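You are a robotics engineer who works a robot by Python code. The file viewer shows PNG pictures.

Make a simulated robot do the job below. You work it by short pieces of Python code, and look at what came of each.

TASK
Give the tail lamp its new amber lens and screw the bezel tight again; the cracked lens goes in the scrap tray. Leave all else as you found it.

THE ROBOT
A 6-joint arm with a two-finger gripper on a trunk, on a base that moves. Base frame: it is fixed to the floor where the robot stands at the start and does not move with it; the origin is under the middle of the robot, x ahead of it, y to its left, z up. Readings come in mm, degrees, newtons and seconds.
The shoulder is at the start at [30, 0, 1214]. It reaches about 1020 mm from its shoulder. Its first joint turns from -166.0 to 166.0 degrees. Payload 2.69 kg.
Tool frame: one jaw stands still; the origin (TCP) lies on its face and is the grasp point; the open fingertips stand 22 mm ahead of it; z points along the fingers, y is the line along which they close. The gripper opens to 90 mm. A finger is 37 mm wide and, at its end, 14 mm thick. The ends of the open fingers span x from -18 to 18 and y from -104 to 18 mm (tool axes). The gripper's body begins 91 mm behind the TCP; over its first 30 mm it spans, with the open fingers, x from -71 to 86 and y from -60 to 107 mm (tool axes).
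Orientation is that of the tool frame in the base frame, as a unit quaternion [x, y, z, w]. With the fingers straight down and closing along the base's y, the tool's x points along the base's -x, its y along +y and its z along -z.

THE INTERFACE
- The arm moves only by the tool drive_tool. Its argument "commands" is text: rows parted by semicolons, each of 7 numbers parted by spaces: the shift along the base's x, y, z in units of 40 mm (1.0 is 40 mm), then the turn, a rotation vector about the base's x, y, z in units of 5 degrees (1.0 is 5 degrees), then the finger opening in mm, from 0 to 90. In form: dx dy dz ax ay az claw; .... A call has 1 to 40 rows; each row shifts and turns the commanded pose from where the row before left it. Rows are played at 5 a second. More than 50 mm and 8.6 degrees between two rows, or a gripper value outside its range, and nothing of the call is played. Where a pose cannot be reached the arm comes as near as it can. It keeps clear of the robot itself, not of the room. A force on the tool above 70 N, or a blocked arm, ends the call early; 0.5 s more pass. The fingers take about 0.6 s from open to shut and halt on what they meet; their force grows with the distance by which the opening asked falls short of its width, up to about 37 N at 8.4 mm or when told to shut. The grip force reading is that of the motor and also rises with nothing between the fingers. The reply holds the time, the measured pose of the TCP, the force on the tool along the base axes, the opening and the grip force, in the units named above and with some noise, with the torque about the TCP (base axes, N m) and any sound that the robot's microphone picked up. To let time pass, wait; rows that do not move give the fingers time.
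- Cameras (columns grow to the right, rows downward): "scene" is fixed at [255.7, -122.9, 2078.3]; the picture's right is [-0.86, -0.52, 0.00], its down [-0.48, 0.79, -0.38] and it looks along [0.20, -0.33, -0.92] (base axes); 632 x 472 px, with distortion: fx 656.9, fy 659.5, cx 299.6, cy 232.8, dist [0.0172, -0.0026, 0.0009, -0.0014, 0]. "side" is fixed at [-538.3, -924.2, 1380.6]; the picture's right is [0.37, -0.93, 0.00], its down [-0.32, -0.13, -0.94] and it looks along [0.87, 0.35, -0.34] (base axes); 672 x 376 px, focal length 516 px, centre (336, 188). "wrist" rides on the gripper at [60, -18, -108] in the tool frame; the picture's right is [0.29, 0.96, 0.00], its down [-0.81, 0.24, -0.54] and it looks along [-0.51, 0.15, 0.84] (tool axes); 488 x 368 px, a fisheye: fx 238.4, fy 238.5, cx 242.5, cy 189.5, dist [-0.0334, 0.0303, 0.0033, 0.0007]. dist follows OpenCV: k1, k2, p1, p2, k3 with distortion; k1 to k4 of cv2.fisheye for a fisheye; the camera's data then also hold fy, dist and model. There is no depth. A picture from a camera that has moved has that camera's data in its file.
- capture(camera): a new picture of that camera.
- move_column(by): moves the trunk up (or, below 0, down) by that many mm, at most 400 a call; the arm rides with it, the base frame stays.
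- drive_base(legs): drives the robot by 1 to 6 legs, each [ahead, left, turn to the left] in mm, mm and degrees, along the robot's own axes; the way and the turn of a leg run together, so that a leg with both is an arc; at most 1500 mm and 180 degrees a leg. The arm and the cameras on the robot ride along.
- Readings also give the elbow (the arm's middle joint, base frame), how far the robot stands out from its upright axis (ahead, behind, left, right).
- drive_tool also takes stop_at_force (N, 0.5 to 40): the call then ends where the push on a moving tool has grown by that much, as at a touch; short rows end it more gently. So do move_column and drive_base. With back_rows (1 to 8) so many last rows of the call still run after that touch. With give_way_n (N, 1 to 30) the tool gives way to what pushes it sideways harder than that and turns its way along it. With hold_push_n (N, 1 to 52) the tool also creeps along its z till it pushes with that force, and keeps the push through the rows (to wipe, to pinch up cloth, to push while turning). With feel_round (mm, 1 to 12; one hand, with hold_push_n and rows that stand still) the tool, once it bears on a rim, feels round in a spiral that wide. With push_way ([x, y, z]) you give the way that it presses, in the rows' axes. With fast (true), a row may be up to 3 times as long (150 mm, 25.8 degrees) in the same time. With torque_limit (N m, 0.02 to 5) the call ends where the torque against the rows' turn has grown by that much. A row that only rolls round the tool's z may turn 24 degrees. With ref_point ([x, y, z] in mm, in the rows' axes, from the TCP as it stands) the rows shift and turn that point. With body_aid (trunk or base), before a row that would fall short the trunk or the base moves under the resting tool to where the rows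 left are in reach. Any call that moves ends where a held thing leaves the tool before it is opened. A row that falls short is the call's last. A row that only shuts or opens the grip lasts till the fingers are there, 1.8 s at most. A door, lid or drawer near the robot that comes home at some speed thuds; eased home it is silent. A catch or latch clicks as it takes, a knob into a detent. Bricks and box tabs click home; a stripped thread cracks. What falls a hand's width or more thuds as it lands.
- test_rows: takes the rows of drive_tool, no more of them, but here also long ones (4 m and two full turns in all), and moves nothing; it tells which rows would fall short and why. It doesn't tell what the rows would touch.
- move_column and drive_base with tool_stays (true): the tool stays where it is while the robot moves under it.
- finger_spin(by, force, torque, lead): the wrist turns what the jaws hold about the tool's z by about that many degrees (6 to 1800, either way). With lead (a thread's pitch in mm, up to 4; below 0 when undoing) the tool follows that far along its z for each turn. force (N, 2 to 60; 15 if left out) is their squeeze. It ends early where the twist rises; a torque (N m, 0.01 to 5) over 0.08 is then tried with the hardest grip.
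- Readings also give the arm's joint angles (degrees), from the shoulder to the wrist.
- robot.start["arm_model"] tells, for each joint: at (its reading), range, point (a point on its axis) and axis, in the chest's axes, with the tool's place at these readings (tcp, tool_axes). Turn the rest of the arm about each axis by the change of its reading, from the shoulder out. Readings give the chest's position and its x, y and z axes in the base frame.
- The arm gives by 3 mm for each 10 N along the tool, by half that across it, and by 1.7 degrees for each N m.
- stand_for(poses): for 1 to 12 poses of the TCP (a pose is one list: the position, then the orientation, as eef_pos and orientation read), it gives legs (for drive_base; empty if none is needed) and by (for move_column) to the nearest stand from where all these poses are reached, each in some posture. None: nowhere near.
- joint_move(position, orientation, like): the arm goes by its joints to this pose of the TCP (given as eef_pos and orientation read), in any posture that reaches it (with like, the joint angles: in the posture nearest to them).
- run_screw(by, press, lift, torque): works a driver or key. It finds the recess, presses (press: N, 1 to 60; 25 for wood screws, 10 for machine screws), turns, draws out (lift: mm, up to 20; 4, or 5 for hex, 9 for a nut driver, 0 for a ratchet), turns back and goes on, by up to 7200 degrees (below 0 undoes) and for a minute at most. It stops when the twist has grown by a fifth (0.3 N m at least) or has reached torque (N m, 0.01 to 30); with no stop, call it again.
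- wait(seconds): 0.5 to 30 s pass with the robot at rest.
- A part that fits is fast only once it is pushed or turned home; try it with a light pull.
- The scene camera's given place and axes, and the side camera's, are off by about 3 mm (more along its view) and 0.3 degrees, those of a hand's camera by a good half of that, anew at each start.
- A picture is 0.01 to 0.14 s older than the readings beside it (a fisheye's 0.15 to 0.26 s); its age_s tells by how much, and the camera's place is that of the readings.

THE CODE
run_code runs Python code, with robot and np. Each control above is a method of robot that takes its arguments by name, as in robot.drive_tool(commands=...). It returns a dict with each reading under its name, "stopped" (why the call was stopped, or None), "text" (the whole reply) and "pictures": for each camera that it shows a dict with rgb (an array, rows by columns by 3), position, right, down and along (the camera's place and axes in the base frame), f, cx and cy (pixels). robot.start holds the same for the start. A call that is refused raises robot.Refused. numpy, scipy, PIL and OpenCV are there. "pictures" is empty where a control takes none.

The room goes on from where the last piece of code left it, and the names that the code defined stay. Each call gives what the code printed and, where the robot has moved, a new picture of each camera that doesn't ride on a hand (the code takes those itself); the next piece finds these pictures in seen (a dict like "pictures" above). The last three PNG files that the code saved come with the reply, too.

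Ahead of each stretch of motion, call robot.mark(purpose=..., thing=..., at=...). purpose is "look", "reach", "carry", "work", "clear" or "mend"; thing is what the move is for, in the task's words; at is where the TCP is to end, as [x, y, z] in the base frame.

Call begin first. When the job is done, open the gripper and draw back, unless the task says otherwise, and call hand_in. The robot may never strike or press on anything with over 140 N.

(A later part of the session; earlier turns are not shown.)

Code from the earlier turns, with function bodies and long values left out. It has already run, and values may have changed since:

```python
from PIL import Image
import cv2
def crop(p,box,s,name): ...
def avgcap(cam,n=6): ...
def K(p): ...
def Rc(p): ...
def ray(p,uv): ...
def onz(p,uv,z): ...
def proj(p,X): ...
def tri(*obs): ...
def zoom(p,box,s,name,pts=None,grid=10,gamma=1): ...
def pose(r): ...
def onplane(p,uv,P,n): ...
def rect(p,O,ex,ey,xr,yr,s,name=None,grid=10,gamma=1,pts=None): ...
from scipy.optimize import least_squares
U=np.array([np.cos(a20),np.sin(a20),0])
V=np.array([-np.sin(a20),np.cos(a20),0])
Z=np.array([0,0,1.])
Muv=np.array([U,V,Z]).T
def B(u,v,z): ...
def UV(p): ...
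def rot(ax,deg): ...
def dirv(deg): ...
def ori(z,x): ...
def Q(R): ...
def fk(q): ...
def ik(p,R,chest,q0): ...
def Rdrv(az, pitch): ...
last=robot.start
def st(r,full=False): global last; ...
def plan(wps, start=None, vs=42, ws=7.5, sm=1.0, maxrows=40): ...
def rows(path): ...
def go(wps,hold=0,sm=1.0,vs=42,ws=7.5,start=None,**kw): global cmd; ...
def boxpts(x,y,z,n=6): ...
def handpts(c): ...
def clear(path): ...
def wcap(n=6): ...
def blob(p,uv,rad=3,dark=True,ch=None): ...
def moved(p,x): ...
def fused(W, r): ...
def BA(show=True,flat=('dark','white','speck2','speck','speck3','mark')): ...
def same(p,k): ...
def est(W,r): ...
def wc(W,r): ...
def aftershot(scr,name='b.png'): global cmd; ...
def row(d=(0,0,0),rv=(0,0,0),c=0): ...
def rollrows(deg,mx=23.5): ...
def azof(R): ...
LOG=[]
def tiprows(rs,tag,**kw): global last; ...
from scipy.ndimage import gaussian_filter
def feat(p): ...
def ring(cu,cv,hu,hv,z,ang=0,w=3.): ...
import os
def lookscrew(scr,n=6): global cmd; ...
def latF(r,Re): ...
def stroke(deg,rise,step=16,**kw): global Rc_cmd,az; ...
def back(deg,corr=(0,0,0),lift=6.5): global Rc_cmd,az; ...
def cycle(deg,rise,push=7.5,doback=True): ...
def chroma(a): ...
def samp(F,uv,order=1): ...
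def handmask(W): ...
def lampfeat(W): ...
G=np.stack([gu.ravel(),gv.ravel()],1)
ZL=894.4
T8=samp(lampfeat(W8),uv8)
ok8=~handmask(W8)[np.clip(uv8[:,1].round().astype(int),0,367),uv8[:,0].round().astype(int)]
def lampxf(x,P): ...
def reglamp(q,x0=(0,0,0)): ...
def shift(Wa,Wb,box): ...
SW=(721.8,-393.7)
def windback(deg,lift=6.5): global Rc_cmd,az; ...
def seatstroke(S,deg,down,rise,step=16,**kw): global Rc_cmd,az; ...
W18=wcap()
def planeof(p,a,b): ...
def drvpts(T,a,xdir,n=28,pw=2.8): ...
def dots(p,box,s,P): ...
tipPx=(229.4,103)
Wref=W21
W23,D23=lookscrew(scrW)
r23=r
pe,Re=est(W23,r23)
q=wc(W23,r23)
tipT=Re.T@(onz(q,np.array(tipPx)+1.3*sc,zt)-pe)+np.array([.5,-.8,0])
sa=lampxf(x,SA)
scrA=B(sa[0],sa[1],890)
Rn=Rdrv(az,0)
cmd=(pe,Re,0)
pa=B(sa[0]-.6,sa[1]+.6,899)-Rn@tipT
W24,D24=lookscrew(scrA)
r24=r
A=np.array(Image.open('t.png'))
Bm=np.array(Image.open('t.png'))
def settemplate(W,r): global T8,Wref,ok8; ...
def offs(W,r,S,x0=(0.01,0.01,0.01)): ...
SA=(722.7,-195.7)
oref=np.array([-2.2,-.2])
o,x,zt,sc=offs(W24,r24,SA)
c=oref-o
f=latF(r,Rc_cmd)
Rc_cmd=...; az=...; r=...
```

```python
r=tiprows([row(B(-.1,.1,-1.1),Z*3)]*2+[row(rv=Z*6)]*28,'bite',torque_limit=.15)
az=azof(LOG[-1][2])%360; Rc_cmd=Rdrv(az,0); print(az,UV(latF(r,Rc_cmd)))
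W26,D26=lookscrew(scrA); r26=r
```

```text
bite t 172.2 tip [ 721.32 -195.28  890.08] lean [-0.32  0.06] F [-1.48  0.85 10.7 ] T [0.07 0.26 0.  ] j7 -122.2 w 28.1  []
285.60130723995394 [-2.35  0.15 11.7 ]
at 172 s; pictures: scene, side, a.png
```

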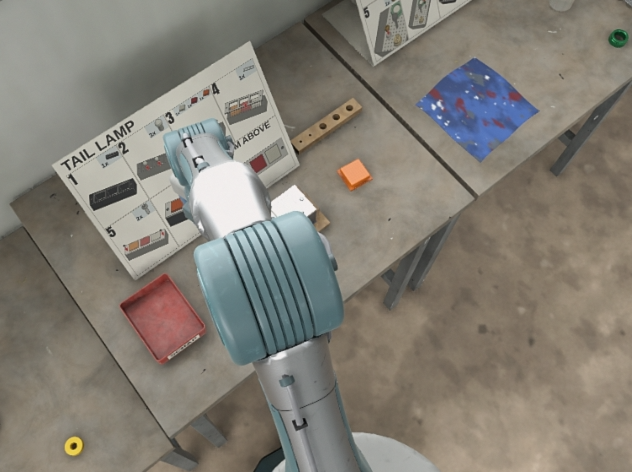

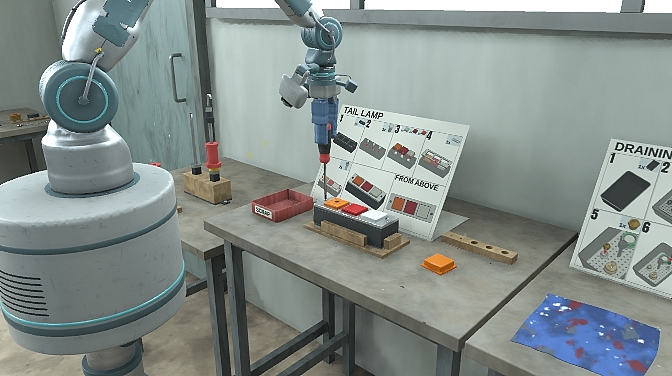

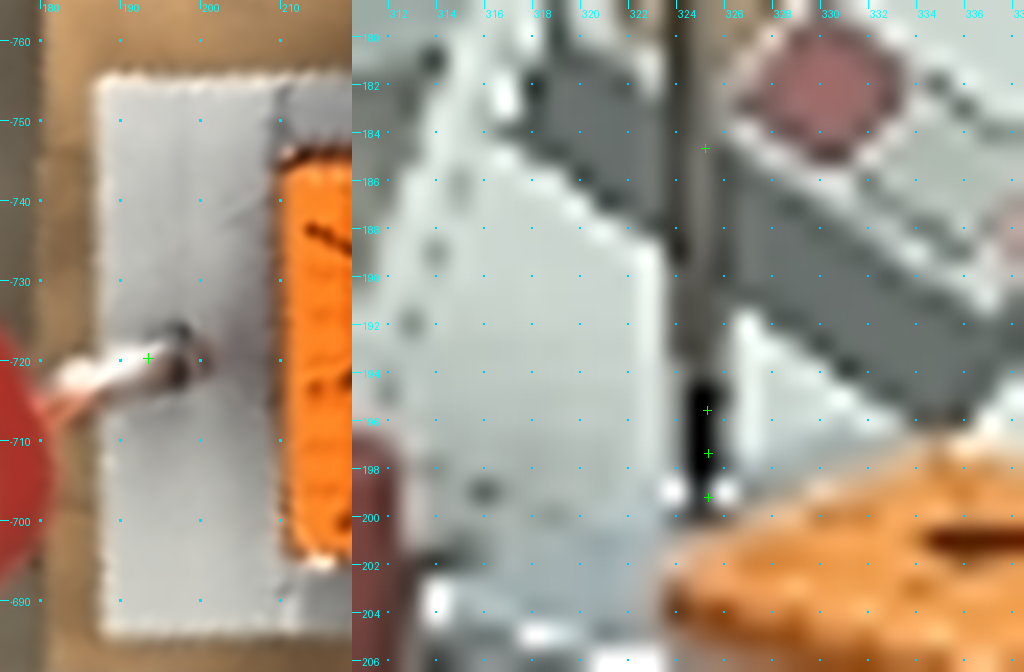

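```python
tipT=tipT+np.array([-.4,-.7,0])
def gshift(Da,Db,box):
    A=gaussian_filter(np.asarray(Da['rgb'],float),(.8,.8,0));Bb=gaussian_filter(np.asarray(Db['rgb'],float),(.8,.8,0))
    A=chroma(A);Bb=chroma(Bb)
    g=np.array(np.meshgrid(np.arange(box[0],box[2]),np.arange(box[1],box[3]))).reshape(2,-1).T.astype(float)
    return least_squares(lambda x:(samp(Bb,g+x,3)-samp(A,g)).ravel(),[.01,.01]).x.round(2)
def ok(r): return not r['stopped'] and 27<r['gripper_width']<33.5
def windback(to,lift=8):
    global az,Rc_cmd
    r=tiprows([row(Z*lift),row()]+rollrows(to-az,22)+[row()],'back',fast=True); az=to; Rc_cmd=Rdrv(az,0); return r
def seatstroke(S,deg,down,rise,step=16,**kw):
    global az,Rc_cmd
    W=wcap(3); o,x,zt,sc=offs(W,last,S); c=oref-o; print('   corr',c.round(2),'lamp',x.round(2),'collar',sc)
    assert np.linalg.norm(c)<5
    n=int(np.ceil(abs(deg)/step+1)); w=np.ones(n); w[0]=w[-1]=.5; w/=w.sum()
    rs=[row(B(c[0],c[1],-.5)),row(-Z*(down-.5)*.4),row(-Z*(down-.5)*.6)]+[row(Z*rise*x,Z*deg*x) for x in w]+[row()]*2
    r=tiprows(rs,'stroke',fast=bool(step>8.6),**kw)
    az=az+deg if not r['stopped'] else azof(LOG[-1][2])%360
    Rc_cmd=Rdrv(az,0); f=latF(r,Rc_cmd); print('      tipF',UV(f),'az',round(az,1)); return r,f
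oref=np.array([-2.0,0.1]); f=latF(r26,Rc_cmd)
for i in range(2):
    r=windback(7.5,8.5)
    if not ok(r): break
    r,f=seatstroke(SA,278,8.5-(f[2]-7.5)*.25,.5,torque_limit=.2)
    if not ok(r): break
    D=same(avgcap('side',6),'D'); print('   side shift',gshift(D26,D,(317,147,333,166)))
W27,D27=lookscrew(scrA); r27=r
```

```text
back t 175.9 tip [ 721.86 -195.28  892.87] lean [-0.06 -0.23] F [ 0.11 -0.6  -0.5 ] T [-0.02 -0.02  0.  ] j7 155.2 w 28.1  []
   corr [-0.94  0.07] lamp [-0.59 -0.7   0.03  1.69] collar [-0.08 -0.19]
stroke t 180.8 tip [ 721.95 -193.28  890.35] lean [0.29 0.34] F [0.15 0.3  8.  ] T [ 0.07 -0.08  0.  ] j7 -123.1 w 28.1  []
      tipF [-0.24  0.22  9.  ] az 285.5
   side shift [-0.42 -0.1 ]
back t 184.7 tip [ 718.9  -195.46  895.41] lean [-0.18 -0.23] F [-1.01  1.02 -0.7 ] T [ 0.02 -0.    0.01] j7 155.0 w 28.1  []
   corr [0.84 0.92] lamp [-1.24 -0.16  0.07  2.82] collar [ 0.12 -0.3 ]
stroke t 189.6 tip [ 721.56 -192.82  891.1 ] lean [-0.31  0.24] F [-1.51 -0.42 10.84] T [-0.01  0.15  0.  ] j7 -122.3 w 28.1  []
      tipF [-1.76 -0.32 11.84] az 285.5
   side shift [-0.26 -0.42]
at 190 s; pictures: scene, side, a.png
```

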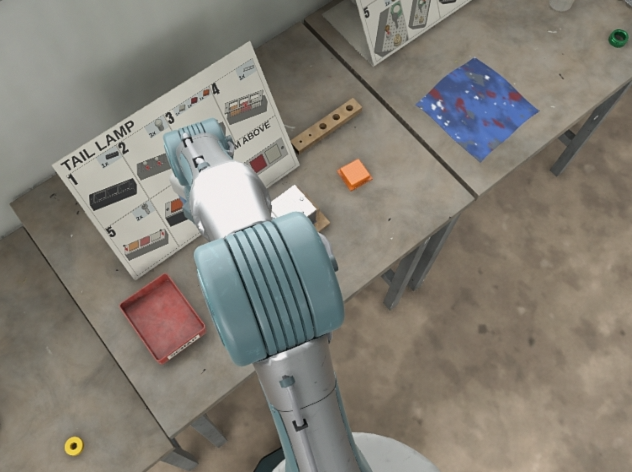

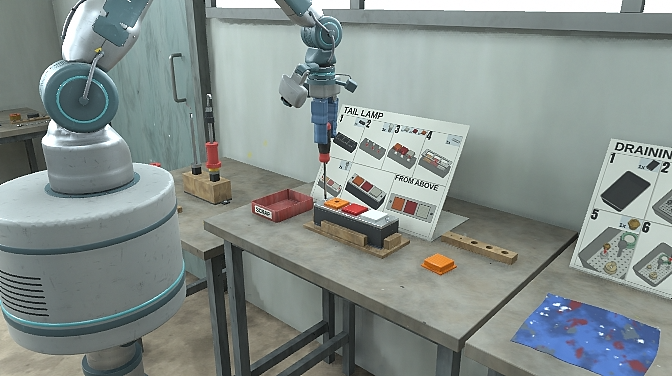

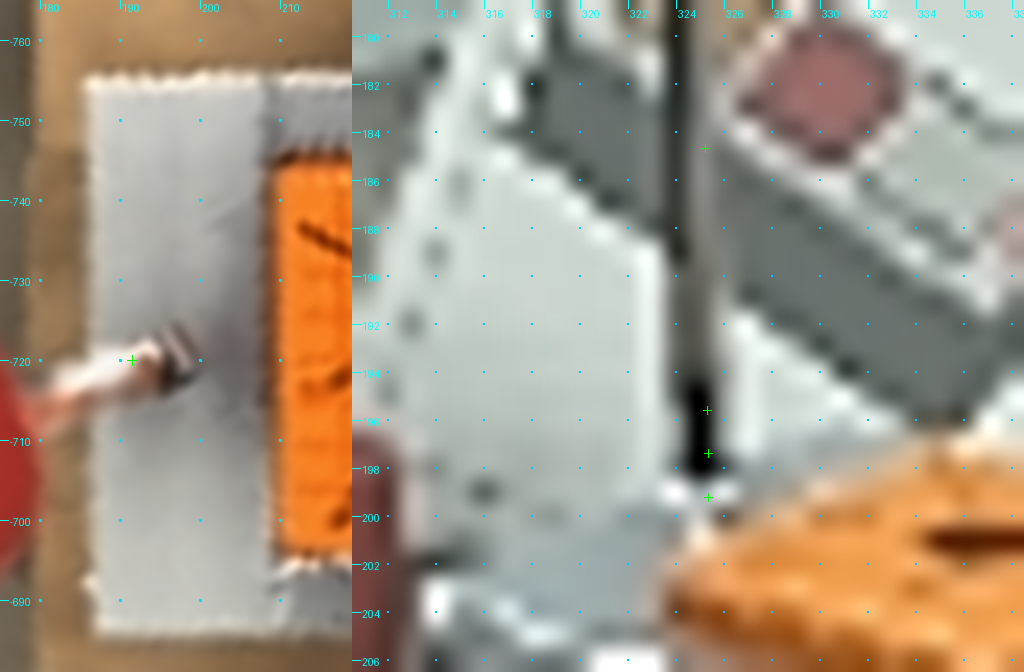

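```python
for i in range(5):
    L_=5+.45*f[2]
    r=windback(7.5,L_)
    if not ok(r): break
    r,f=seatstroke(SA,278,L_-(f[2]-7)*.3,.55,step=16 if i==0 else 8.4,torque_limit=.15)
    D=same(avgcap('side',6),'D'); print('   side shift',gshift(D26,D,(317,147,333,166)))
    if not ok(r): break
W28,D28=lookscrew(scrA); r28=r
```

```text
back t 193.6 tip [ 722.03 -194.44  895.65] lean [-0.19 -0.25] F [-0.61  0.2  -1.8 ] T [-0.03 -0.03 -0.03] j7 155.4 w 28.1  []
   corr [-0.71  0.24] lamp [-0.31  0.42 -0.65  2.31] collar [ 0.01 -0.49]
stroke t 198.4 tip [ 723.1  -193.2   891.34] lean [0.28 0.13] F [ 0.19 -0.45  8.35] T [ 0.02 -0.06  0.  ] j7 -122.5 w 28.1  []
      tipF [-0.4  -0.08  9.35] az 285.5
   side shift [-0.54 -0.57]
back t 202.1 tip [ 721.3  -193.38  897.99] lean [0.07 0.06] F [-0.54  0.02 -1.6 ] T [-0.02 -0.03  0.03] j7 154.9 w 28.1  []
   corr [ 0.01 -0.47] lamp [-1.42  0.56 -1.85  2.42] collar [ 0.1  -0.51]
stroke t 210.1 tip [ 722.01 -193.14  892.63] lean [0.52 0.2 ] F [0.48 0.09 6.14] T [ 0.07 -0.17  0.  ] j7 -122.6 w 28.1  []
      tipF [0.41 0.26 7.14] az 285.5
   side shift [-0.57 -0.77]
back t 213.8 tip [ 721.03 -195.23  897.49] lean [-0.14 -0.12] F [-0.21 -0.29 -0.9 ] T [-0.02  0.02  0.01] j7 155.2 w 28.1  []
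   corr [-0.2  -0.88] lamp [-1.64 -1.65 -1.34  2.4 ] collar [ 0.08 -0.4 ]
stroke t 222.0 tip [ 721.49 -193.49  892.3 ] lean [0.29 0.08] F [0.86 0.86 5.8 ] T [ 0.11 -0.18  0.04] j7 -122.8 w 28.1  []
      tipF [0.54 0.49 6.8 ] az 285.5
   side shift [-0.54 -0.88]
back t 225.5 tip [ 720.38 -195.59  898.3 ] lean [ 0.03 -0.15] F [ 0.26 -0.12 -0.3 ] T [-0.02 -0.02  0.01] j7 154.4 w 28.1  []
   corr [-0.04  1.26] lamp [-4.48  0.16 -3.78  3.04] collar [ 0.15 -0.28]
stroke t 233.7 tip [ 721.79 -192.46  892.39] lean [ 0.3  -0.17] F [-0.22 -0.55  8.11] T [-0.04 -0.05  0.02] j7 -122.5 w 28.1  []
      tipF [-0.44 -0.4   9.11] az 285.5
   side shift [-0.76 -0.99]
back t 237.6 tip [ 719.5  -193.14  898.52] lean [-0.16 -0.03] F [ 1.03  0.38 -0.3 ] T [-0.03  0.01  0.  ] j7 154.5 w 28.1  []
   corr [ 0.98 -2.04] lamp [-0.6  -0.68 -0.08  2.21] collar [ 0.05 -0.4 ]
stroke t 245.8 tip [ 722.28 -193.52  892.23] lean [-0.14  0.35] F [-0.08  0.74  8.38] T [0.24 0.01 0.02] j7 -123.5 w 28.1  []
      tipF [-0.8   1.16  9.38] az 285.5
   side shift [ 0.12 -1.07]
at 246 s; pictures: scene, side, a.png
```

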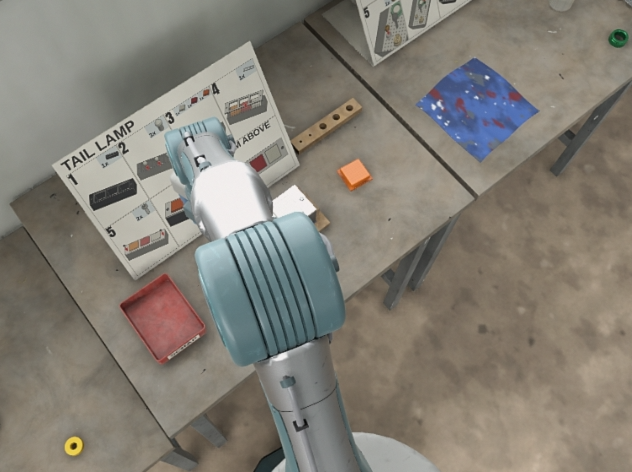

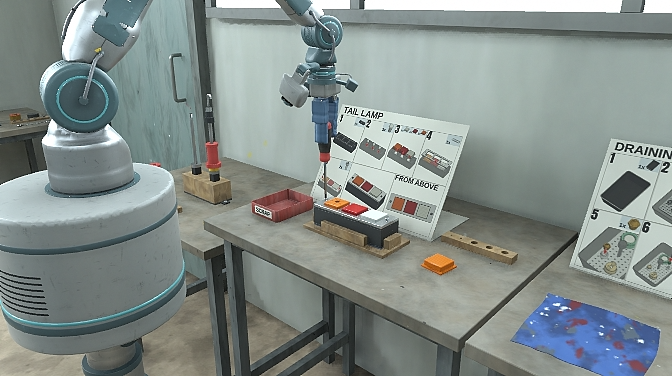

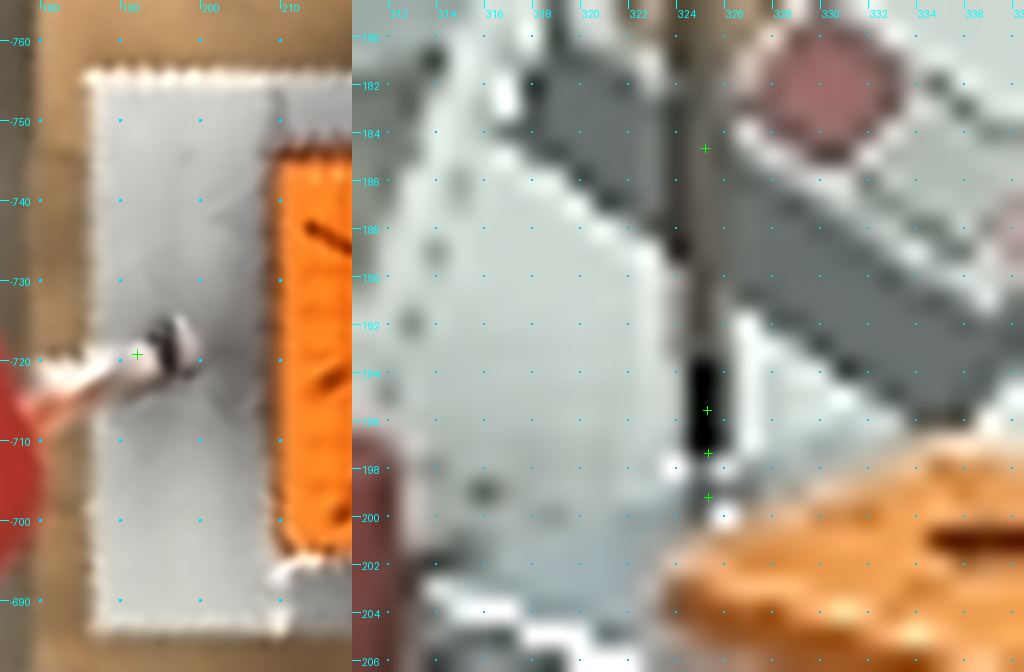

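```python
cardO=B(818,0,819.4); cardE=B(148,0,266); cardE/=np.linalg.norm(cardE); cardN=np.cross(V,cardE)
def gray8(W):
    a=np.asarray(W['rgb'],float).mean(2); a=np.log(a+10); a=a-gaussian_filter(a,6); return np.clip(128+a*160,0,255).astype(np.uint8)
def static3d(q,uv):
    X=onplane(q,uv,cardO,cardN); u=UV(X); o,d=ray(q,uv)
    if (X-o)@d>0 and -455<u[1]<-45 and 823<u[2]<1078: return X
    if d[2]<0:
        X=onz(q,uv,819.4); u=UV(X)
        if 530<u[0]<810 and -690<u[1]<70 and not(640<u[0]<810 and -460<u[1]<50) and not(680<u[0]<765 and -585<u[1]<-495): return X
        X=onz(q,uv,836); u=UV(X)
        if 838<u[0]<866 and -645<u[1]<-485: return X
    return None
def relpose(qa,Wb,qb):
    A=gray8(qa);Bm=gray8(Wb); m=(~cv2.dilate(handmask(qa).astype(np.uint8),np.ones((15,15))).astype(bool)).astype(np.uint8)
    pts=cv2.goodFeaturesToTrack(A,600,.02,5,mask=m)[:,0]; X=[static3d(qa,p) for p in pts]
    k=[i for i in range(len(pts)) if X[i] is not None]; pts=pts[k]; X=np.array([X[i] for i in k])
    g=proj(qb,X).astype(np.float32)
    p2,s,e=cv2.calcOpticalFlowPyrLK(A,Bm,pts,g,winSize=(13,13),maxLevel=1,flags=cv2.OPTFLOW_USE_INITIAL_FLOW,criteria=(3,50,.001)); s=s.ravel()>0
    sol=least_squares(lambda x:(proj(moved(qa,x),X[s])-p2[s]).ravel(),np.zeros(6),loss='soft_l1',f_scale=.1)
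    return moved(qa,sol.x),int(s.sum()),float(np.median(abs(sol.fun)))
def series(Ls,Wt=None):
    L0=Ls[0]; qa=wc(L0[4],L0[3]); tc=Rc(qa).T@(L0[1]+L0[2]@tipT-qa['position'])
    for L in Ls:
        q,n,e=relpose(qa,L[4],wc(L[4],L[3]))
        print(L[0],L[3]['t'],UV(q['position']+Rc(q)@tc),n,round(e,3),'F',round(latF(L[3],L[2])[2],1),'butt',shift(L0[4],L[4],(175,150,250,228)),'collar',shift(L0[4],L[4],(204,118,228,134)))
print('amber'); series([L for L in LOG if L[3]['t']>170 and L[3]['joint angles'][6]<-110])
print('white'); series([L for L in LOG if L[3]['t']<140 and L[3]['joint angles'][6]<-110])
print('white, start of stroke'); series([L for L in LOG if 93<L[3]['t']<156 and 130<L[3]['joint angles'][6]<145])
```

```text
amber
bite 172.2 [ 721.89 -194.7   890.08] 99 0.0 F 11.7 butt [-0.  0.] collar [ 0. -0.]
stroke 180.8 [ 721.6  -194.29  890.79] 99 0.062 F 9.0 butt [ 0.02 -0.08] collar [ 0.02 -0.15]
stroke 189.6 [ 721.54 -193.75  891.45] 99 0.047 F 11.8 butt [0.01 0.03] collar [ 0.01 -0.26]
stroke 198.4 [ 721.92 -193.74  892.  ] 99 0.052 F 9.4 butt [ 0.01 -0.08] collar [ 0.1  -0.26]
stroke 210.1 [ 722.1  -194.06  892.68] 99 0.062 F 7.1 butt [ 0.03 -0.18] collar [ 0.09 -0.14]
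stroke 222.0 [ 721.65 -194.42  893.  ] 99 0.063 F 6.8 butt [ 0.06 -0.23] collar [ 0.11 -0.15]
stroke 233.7 [ 721.7  -193.73  893.01] 99 0.069 F 9.1 butt [ 0.04 -0.19] collar [ 0.01 -0.15]
stroke 245.8 [ 722.37 -194.4   893.01] 99 0.081 F 9.4 butt [-0.01 -0.27] collar [ 0.18 -0.24]
white
stroke 100.9 [ 718.47 -395.16  891.59] 119 0.0 F 9.2 butt [-0.  0.] collar [ 0. -0.]
stroke 109.3 [ 718.59 -394.98  892.19] 119 0.032 F 8.2 butt [-0.01 -0.02] collar [ 0.12 -0.07]
stroke 117.8 [ 718.5  -394.58  892.6 ] 119 0.033 F 10.3 butt [-0.05 -0.05] collar [ 0.19 -0.05]
stroke 126.1 [ 720.24 -396.34  895.54] 119 0.052 F 13.0 butt [-0.08  0.  ] collar [ 0.12 -0.1 ]
stroke 134.4 [ 718.8  -394.31  892.66] 119 0.029 F 7.4 butt [-0.04 -0.1 ] collar [ 0.35 -0.13]
white, start of stroke
seat 93.4 [ 725.1  -395.32  894.3 ] 27 0.0 F 0.0 butt [-0.  0.] collar [ 0. -0.]
seat 94.6 [ 721.34 -394.28  892.15] 26 0.063 F 4.5 butt [0.01 0.02] collar [-0.05  0.02]
reseat 105.0 [ 721.14 -394.01  891.82] 26 0.059 F 8.7 butt [-0.01  0.01] collar [ 0.02 -0.02]
reseat 113.5 [ 721.11 -394.    893.31] 26 0.059 F 11.1 butt [-0.03 -0.  ] collar [0.14 0.05]
reseat 121.7 [ 723.11 -392.07  895.78] 27 0.054 F 12.9 butt [-0.07  0.  ] collar [0.   0.02]
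reseat 130.1 [ 720.78 -393.59  894.01] 26 0.048 F 6.2 butt [-0.13  0.07] collar [ 0.22 -0.12]
back 138.2 [ 721.3  -395.08  897.54] 26 0.064 F 0.8 butt [-0.09  0.04] collar [ 0.21 -0.09]
upright 154.1 [ 720.3  -392.31  893.69] 26 0.047 F 3.0 butt [ 3.7  -0.77] collar [ 4.62 -1.65]
try 155.1 [ 721.55 -391.24  893.83] 27 0.063 F 0.6 butt [ 3.77 -1.73] collar [ 5.13 -2.17]
at 246 s; pictures: none, as the robot has not moved
```

```python
pe,Re=est(W28,r28); cmd=(pe-Z*3,Rdrv(az,0),0)
Rg=Rdrv(0,86.4); pg3=B(555,-608.6,839)
# unwind the wrist on the way (az 285 -> 0)
def ptip(t,R): return np.array(t)-R@tipT
wp=[(pe+Z*22,Rdrv(az,0),0,12),(ptip(B(705,-300,945),Rdrv(180,0)),Rdrv(180,0)),(ptip(B(700,-410,945),Rdrv(70,0)),Rdrv(70,0)),(ptip(B(715,-500,925),Rdrv(12,22)),Rdrv(12,22)),(B(590,-585,985),Rdrv(0,58)),(pg3+Z*50,Rg),(pg3+Z*7,Rg,0,20)]
path=plan(wp,ws=8.3); rs=rows(path); print(len(rs),min(clear(path)),[UV(p+R@tipT).round(0).tolist() for p,R,c in path][::3])
t=robot.test_rows(commands='; '.join(rows(path[::2]+[path[-1]])))['text']; print(t)
if 'every row' in t:
    robot.mark(purpose='carry',thing='screwdriver',at=list(pg3))
    r=go(wp,ws=12,vs=45,fast=True)
    W29=wcap(); r29=r; pe,Re=est(W29,r29); print(UV(pe))
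    zoom(W29,(0,0,488,368),2.5,'a.png',grid=20); zoom(W29,(20,5,130,70),10,'b.png')
```

```text
48 155 [[723.0, -195.0, 889.0], [723.0, -196.0, 912.0], [723.0, -220.0, 921.0], [720.0, -247.0, 928.0], [714.0, -271.0, 936.0], [707.0, -294.0, 943.0], [702.0, -320.0, 945.0], [698.0, -346.0, 945.0], [696.0, -370.0, 945.0], [697.0, -393.0, 945.0], [700.0, -415.0, 942.0], [705.0, -444.0, 931.0], [713.0, -487.0, 926.0], [733.0, -531.0, 902.0], [741.0, -573.0, 888.0], [732.0, -592.0, 873.0], [732.0, -593.0, 835.0]]
every row is in reach
t 253.3 uvz [ 554.89 -609.69  846.2 ] z [ 0.998  0.002 -0.064] x [0.064 0.011 0.998] F [0.28 1.27 0.2 ] T [ 0.01  0.   -0.01] w 28.1 ff 37.0 stop None
    joint angles: [98.8, 85.9, 0.0, 74.7, 99.3, 83.0, 18.4]
    joints allow a turn about the tool's z of: [150.0, -190.0]
   rows 35 err [-0.11 -1.09  0.2 ] [-0.64  0.07  0.14]
[ 555.34 -609.82  846.23]
at 253 s; pictures: scene, side, a.png, b.png
```

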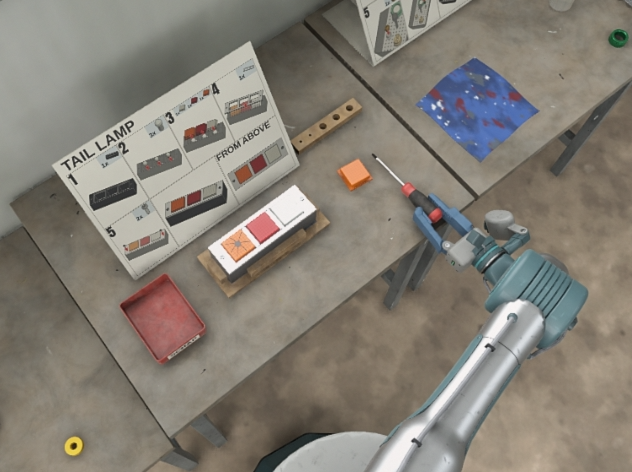

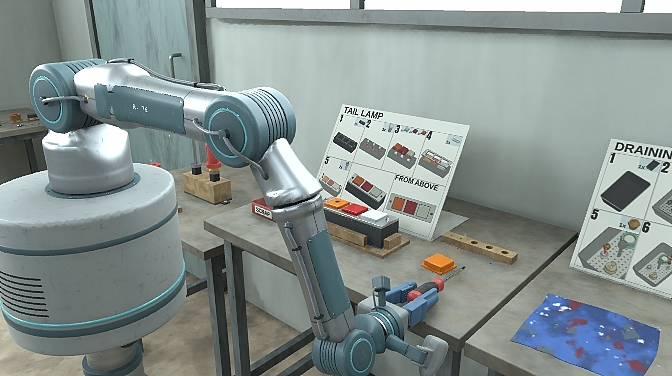

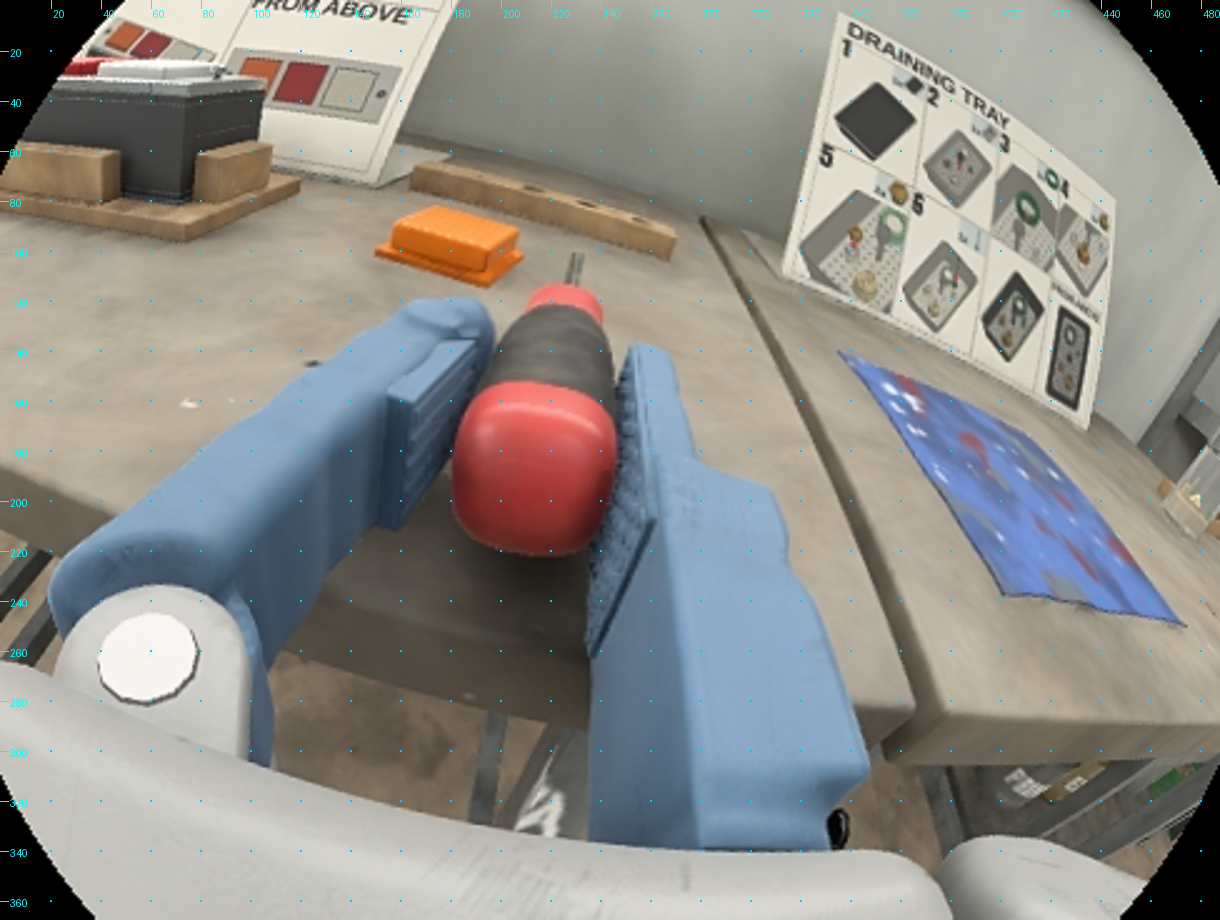

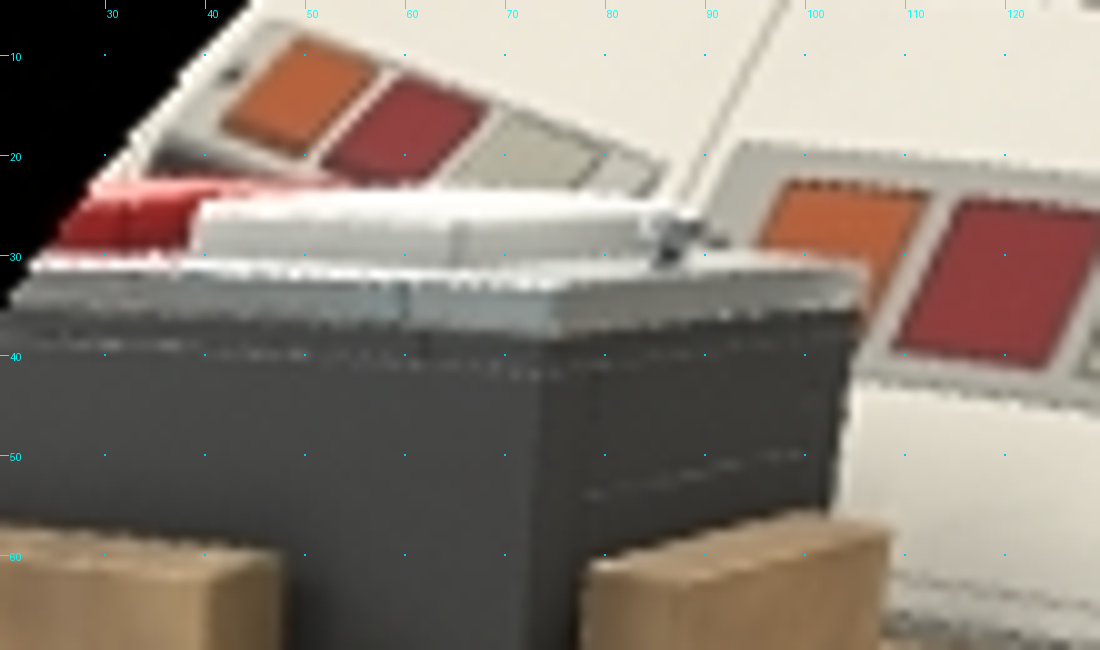

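```python
r=go([(cmd[0]-Z*11,None,0,2)],sm=0,stop_at_force=2.5)
Wt=wcap(1); print(UV(est(Wt,r)[0]))
robot.mark(purpose='clear',thing='screwdriver',at=list(cmd[0]+Z*60))
r=st(robot.drive_tool(commands='; '.join([row(c=28),row(c=32),row(-V*1,c=36),row(-V*1.5,c=40),row(c=40)])))
W30=wcap(); r30=r; pe,Re=est(W30,r30); cmd=(pe,Re,40)
o=[]
for W in (W29,W30):
    zoom(W,(150,85,270,235),6,'t.png'); o.append(np.array(Image.open('t.png')))
os.remove('t.png'); Image.fromarray(np.hstack(o)).save('a.png')
```

```text
t 255.0 uvz [ 554.14 -609.96  839.2 ] z [ 0.998  0.    -0.061] x [0.061 0.012 0.998] F [-0.79 -1.35  0.1 ] T [ 0.03  0.02 -0.02] w 28.1 ff 36.8 stop stopped in row 6: the force on the tool changed by as much as was asked; the commanded pose now lies on the row's line, as far along as the tool got
    joint angles: [98.8, 86.9, 0.0, 73.6, 99.2, 83.0, 18.4]
    joints allow a turn about the tool's z of: [150.0, -190.0]
    stopped in row 6: the force on the tool changed by as much as was asked; the commanded pose now lies on the row's line, as far along as the tool got
   rows 6 err [-0.86 -1.36  4.2 ] [-0.7  -0.1   0.06]
[ 554.63 -609.63  839.5 ]
t 256.1 uvz [ 554.68 -612.63  839.  ] z [ 0.998 -0.001 -0.062] x [0.062 0.005 0.998] F [ 0.96 -0.29  1.9 ] T [ 0.08 -0.05 -0.06] w 40.1 ff 0.1 stop None
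    joint angles: [98.9, 86.9, 0.0, 73.5, 99.3, 83.0, 18.9]
    joints allow a turn about the tool's z of: [150.0, -190.0]
at 256 s; pictures: scene, side, a.png
```

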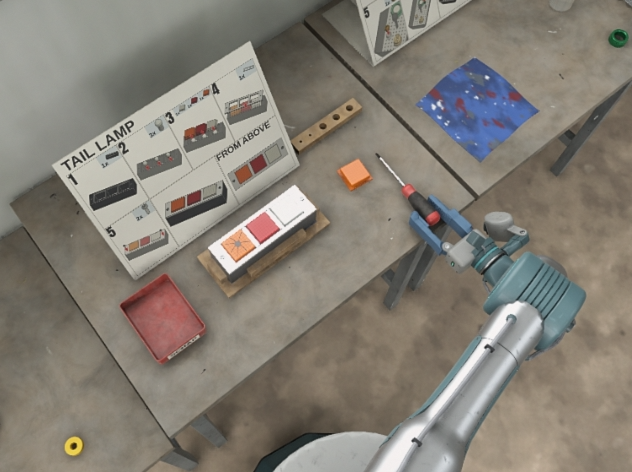

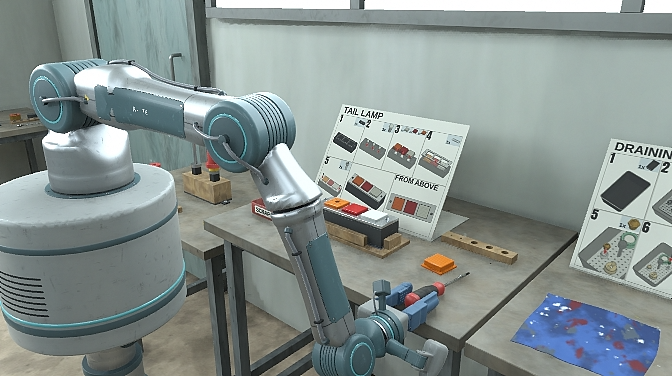

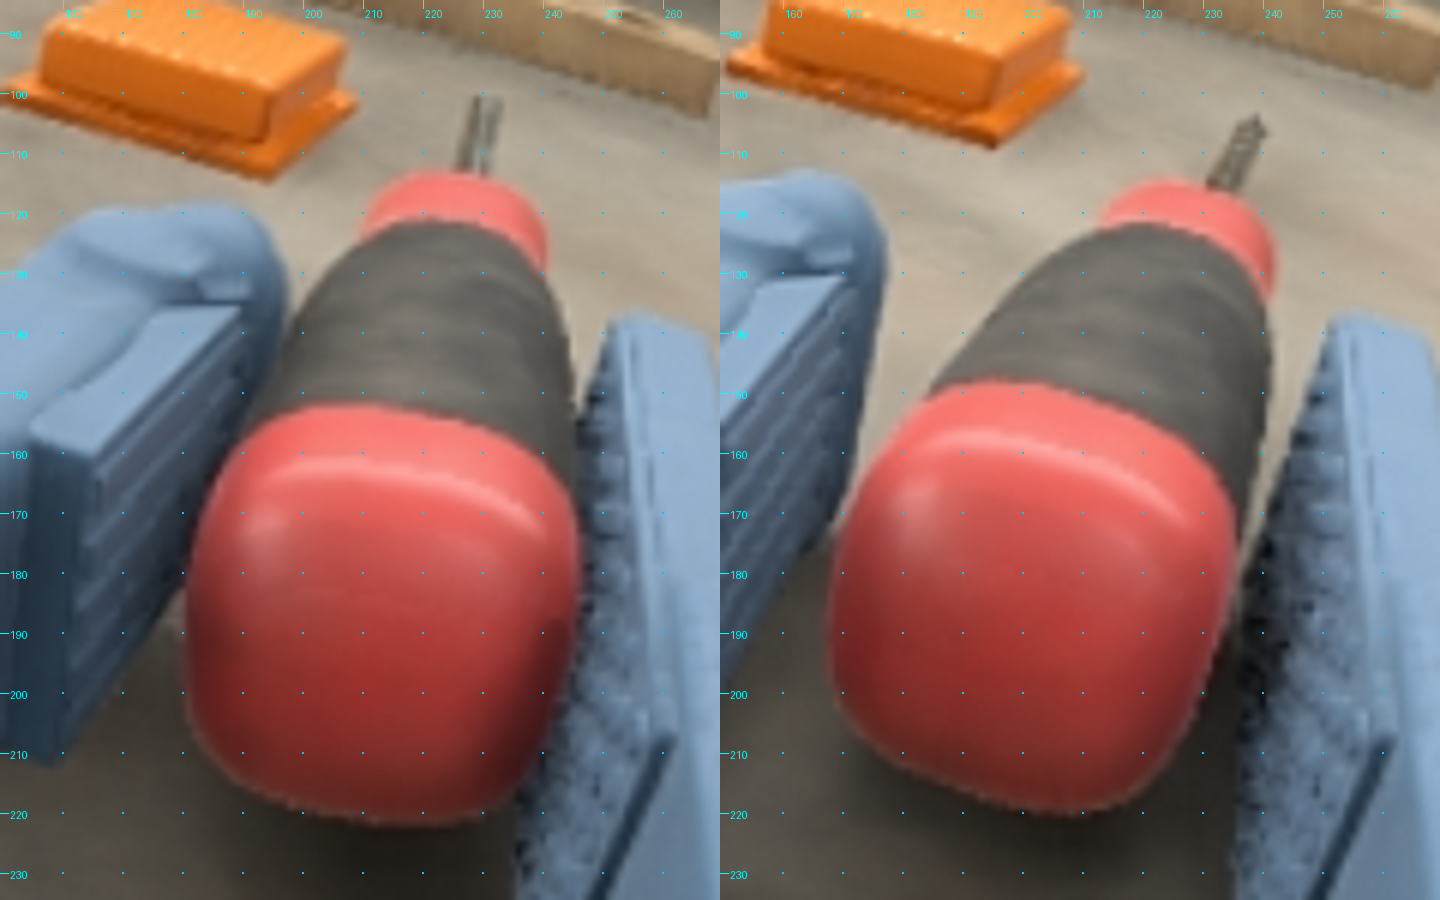

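```python
def Rlean(az,phi):
    R=Rdrv(az,0); return ori(R[:,2]*np.cos(np.radians(phi))+R[:,1]*np.sin(np.radians(phi)),R[:,0])
FT=np.array([0,0,22.])
Rb=Rlean(90,12)
pb=B(761,-294,886.6+18)-Rb@FT
cmd=(pe,Rg,40)
wp=[(pe+B(0,-1,45),Rg,44,20),(B(620,-520,960),Rdrv(20,45),60),(pb+B(-5,-15,35),Rb,84),(pb,Rb,84,20)]
path=plan(wp); print(len(path),min(clear(path))); t=robot.test_rows(commands='; '.join(rows(path)))['text']; print(t)
print([int((handpts(c)@R.T+p)[:,2].min()) for p,R,c in path])
if 'every row' in t:
    robot.mark(purpose='reach',thing='bezel',at=list(pb-Z*22))
    r=go(wp,hold=1)
    W31=wcap(); r31=r; q31=wc(W31,r31); pe,Re=est(W31,r31); D31=same(avgcap('side',6),'D'); S31=same(avgcap('scene',6),'S')
    print('fixed tip',UV(pe+Re@FT))
    zoom(W31,(0,0,488,368),2.5,'a.png',grid=20,pts=proj(q31,[pe+Re@np.array([x,0,22]) for x in (-15,0,15)]))
    rect(q31,B(0,0,886.6),-V,-U,(170,420),(-775,-670),4.9,'b.png')
    zoom(D31,(300,140,410,240),10,'c.png')
```

```text
24 52
every row is in reach
[773, 776, 792, 812, 836, 861, 886, 903, 914, 925, 931, 930, 926, 923, 920, 919, 918, 918, 919, 921, 922, 908, 892, 890]
t 261.1 uvz [ 757.  -293.7  925.5] z [ 0.209  0.001 -0.978] x [-0.009  1.    -0.001] F [0.03 1.08 0.4 ] T [0.   0.   0.01] w 83.6 ff 0.0 stop None
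    joint angles: [46.0, 47.3, 0.0, 101.4, 14.8, 21.0, 50.0]
    joints allow a turn about the tool's z of: [120.0, -220.0]
   rows 24 err [ 0.58  0.3  -0.62] [-0.07 -0.04  0.5 ]
fixed tip [ 761.28 -293.83  904.09]
at 261 s; pictures: scene, side, a.png, b.png, c.png
```

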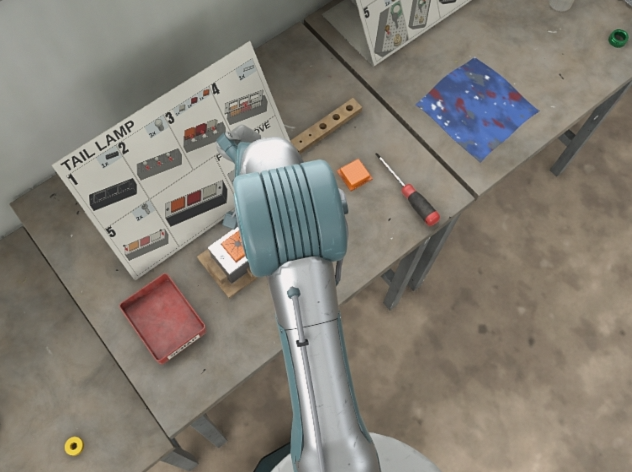

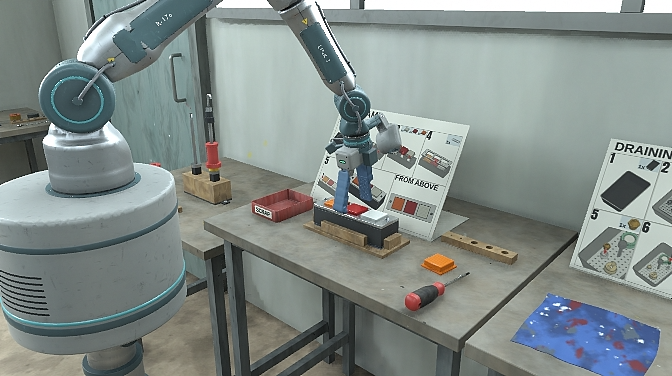

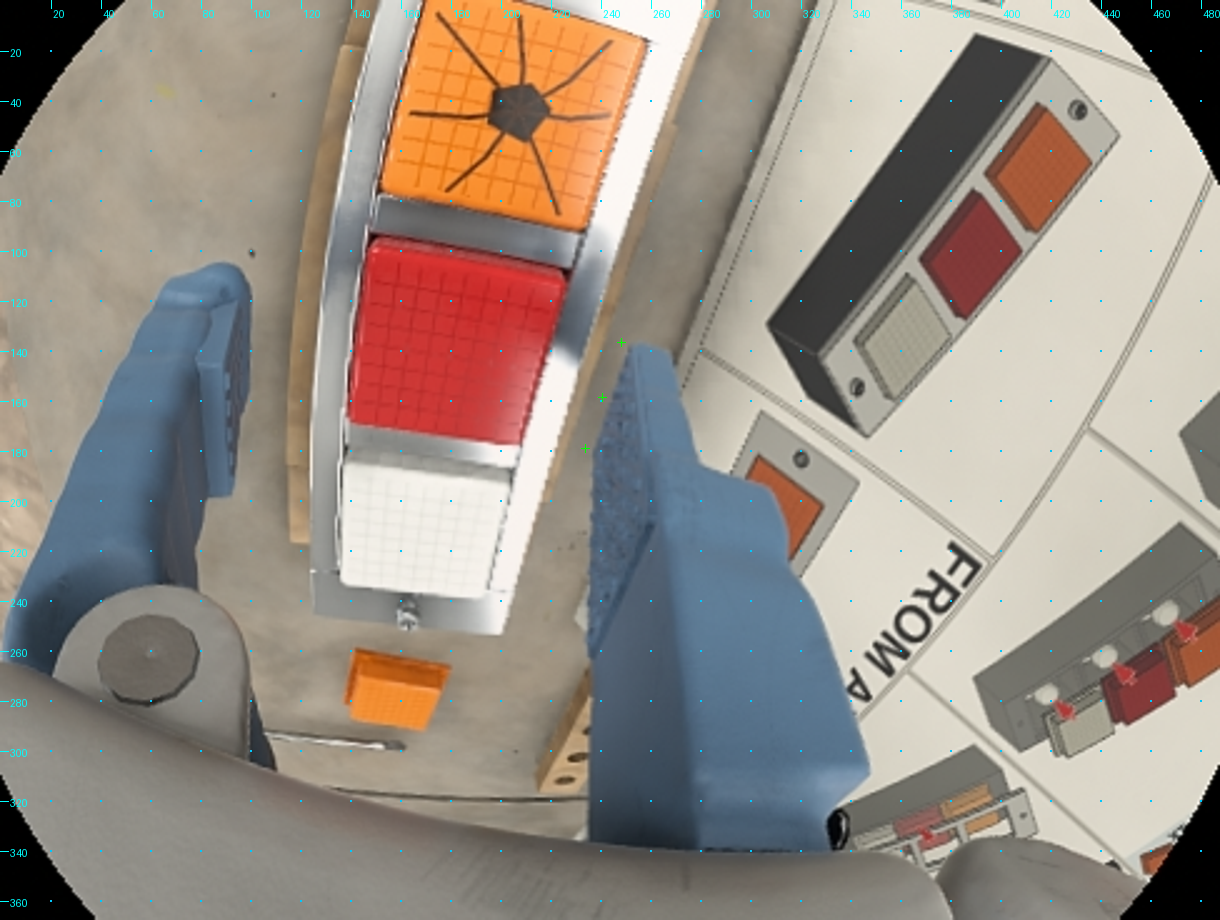

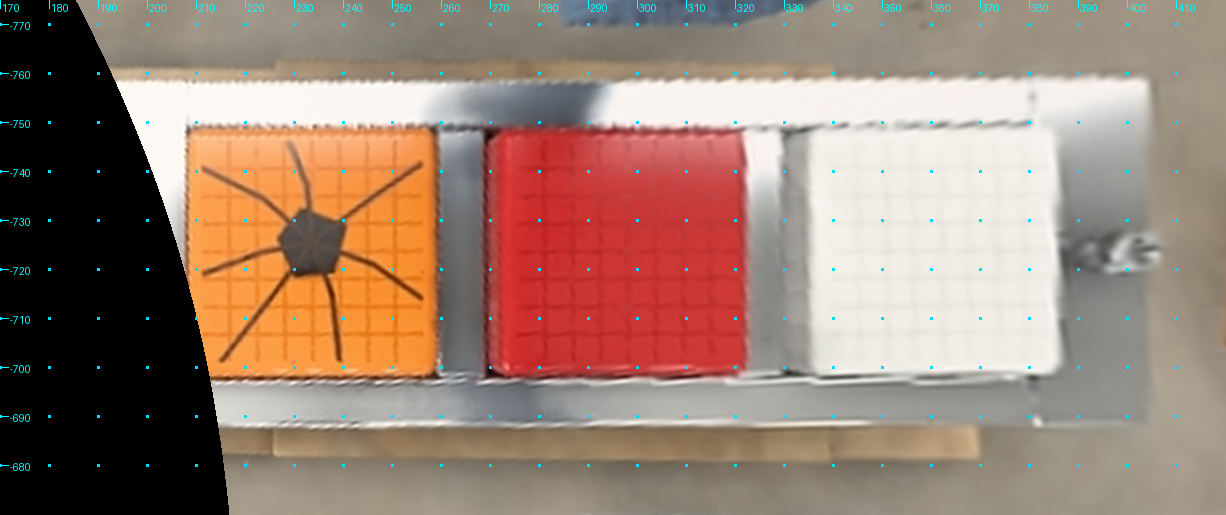

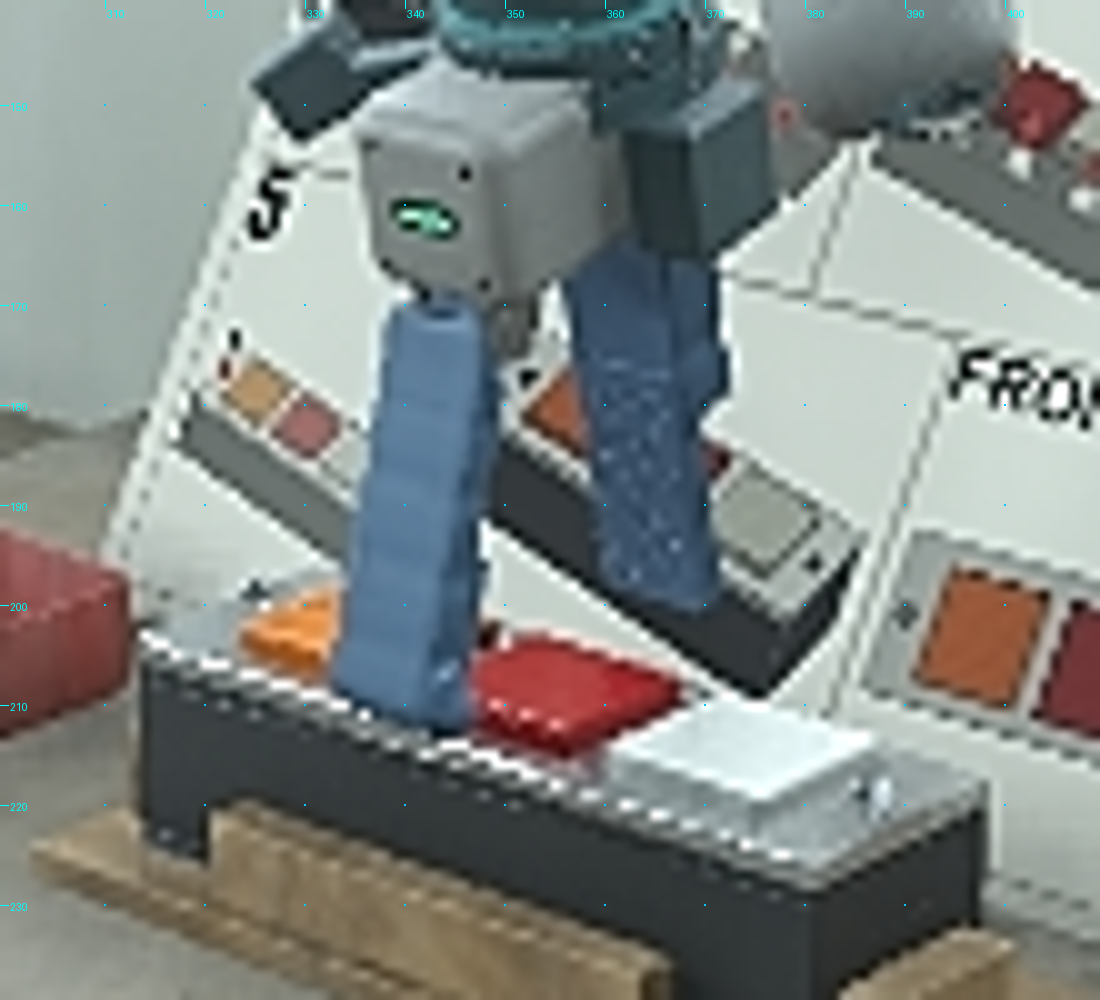

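```python
cmd=(pe,Rb,84)
pb2=B(758.8,-294.5,882.9)-Rb@FT
r=go([(pb2+B(1.8,0,3),Rb,78,8),(pb2,Rb,76,3)],sm=.5,hold=1)
W32=wcap(); r32=r; q32=wc(W32,r32); pe,Re=est(W32,r32); D32=same(avgcap('side',6),'D'); print('fixed tip',UV(pe+Re@FT))
zoom(W32,(60,60,300,280),5,'a.png',grid=20)
rect(q32,B(0,0,887.7),-V,-U,(170,420),(-775,-670),4.9,'b.png')
zoom(D32,(320,185,385,235),16,'c.png')
```

```text
t 262.7 uvz [ 753.27 -292.51  904.2 ] z [ 0.211 -0.003 -0.978] x [-0.008  1.    -0.005] F [-0.49  0.46 -0.8 ] T [-0.04 -0.01 -0.01] w 75.4 ff 0.0 stop None
    joint angles: [46.1, 49.3, 0.0, 101.7, 16.6, 18.4, 48.0]
    joints allow a turn about the tool's z of: [120.0, -220.0]
   rows 6 err [-0.96  1.99 -0.22] [-0.3  -0.16  0.48]
fixed tip [ 757.74 -293.14  883.06]
at 263 s; pictures: scene, side, a.png, b.png, c.png
```

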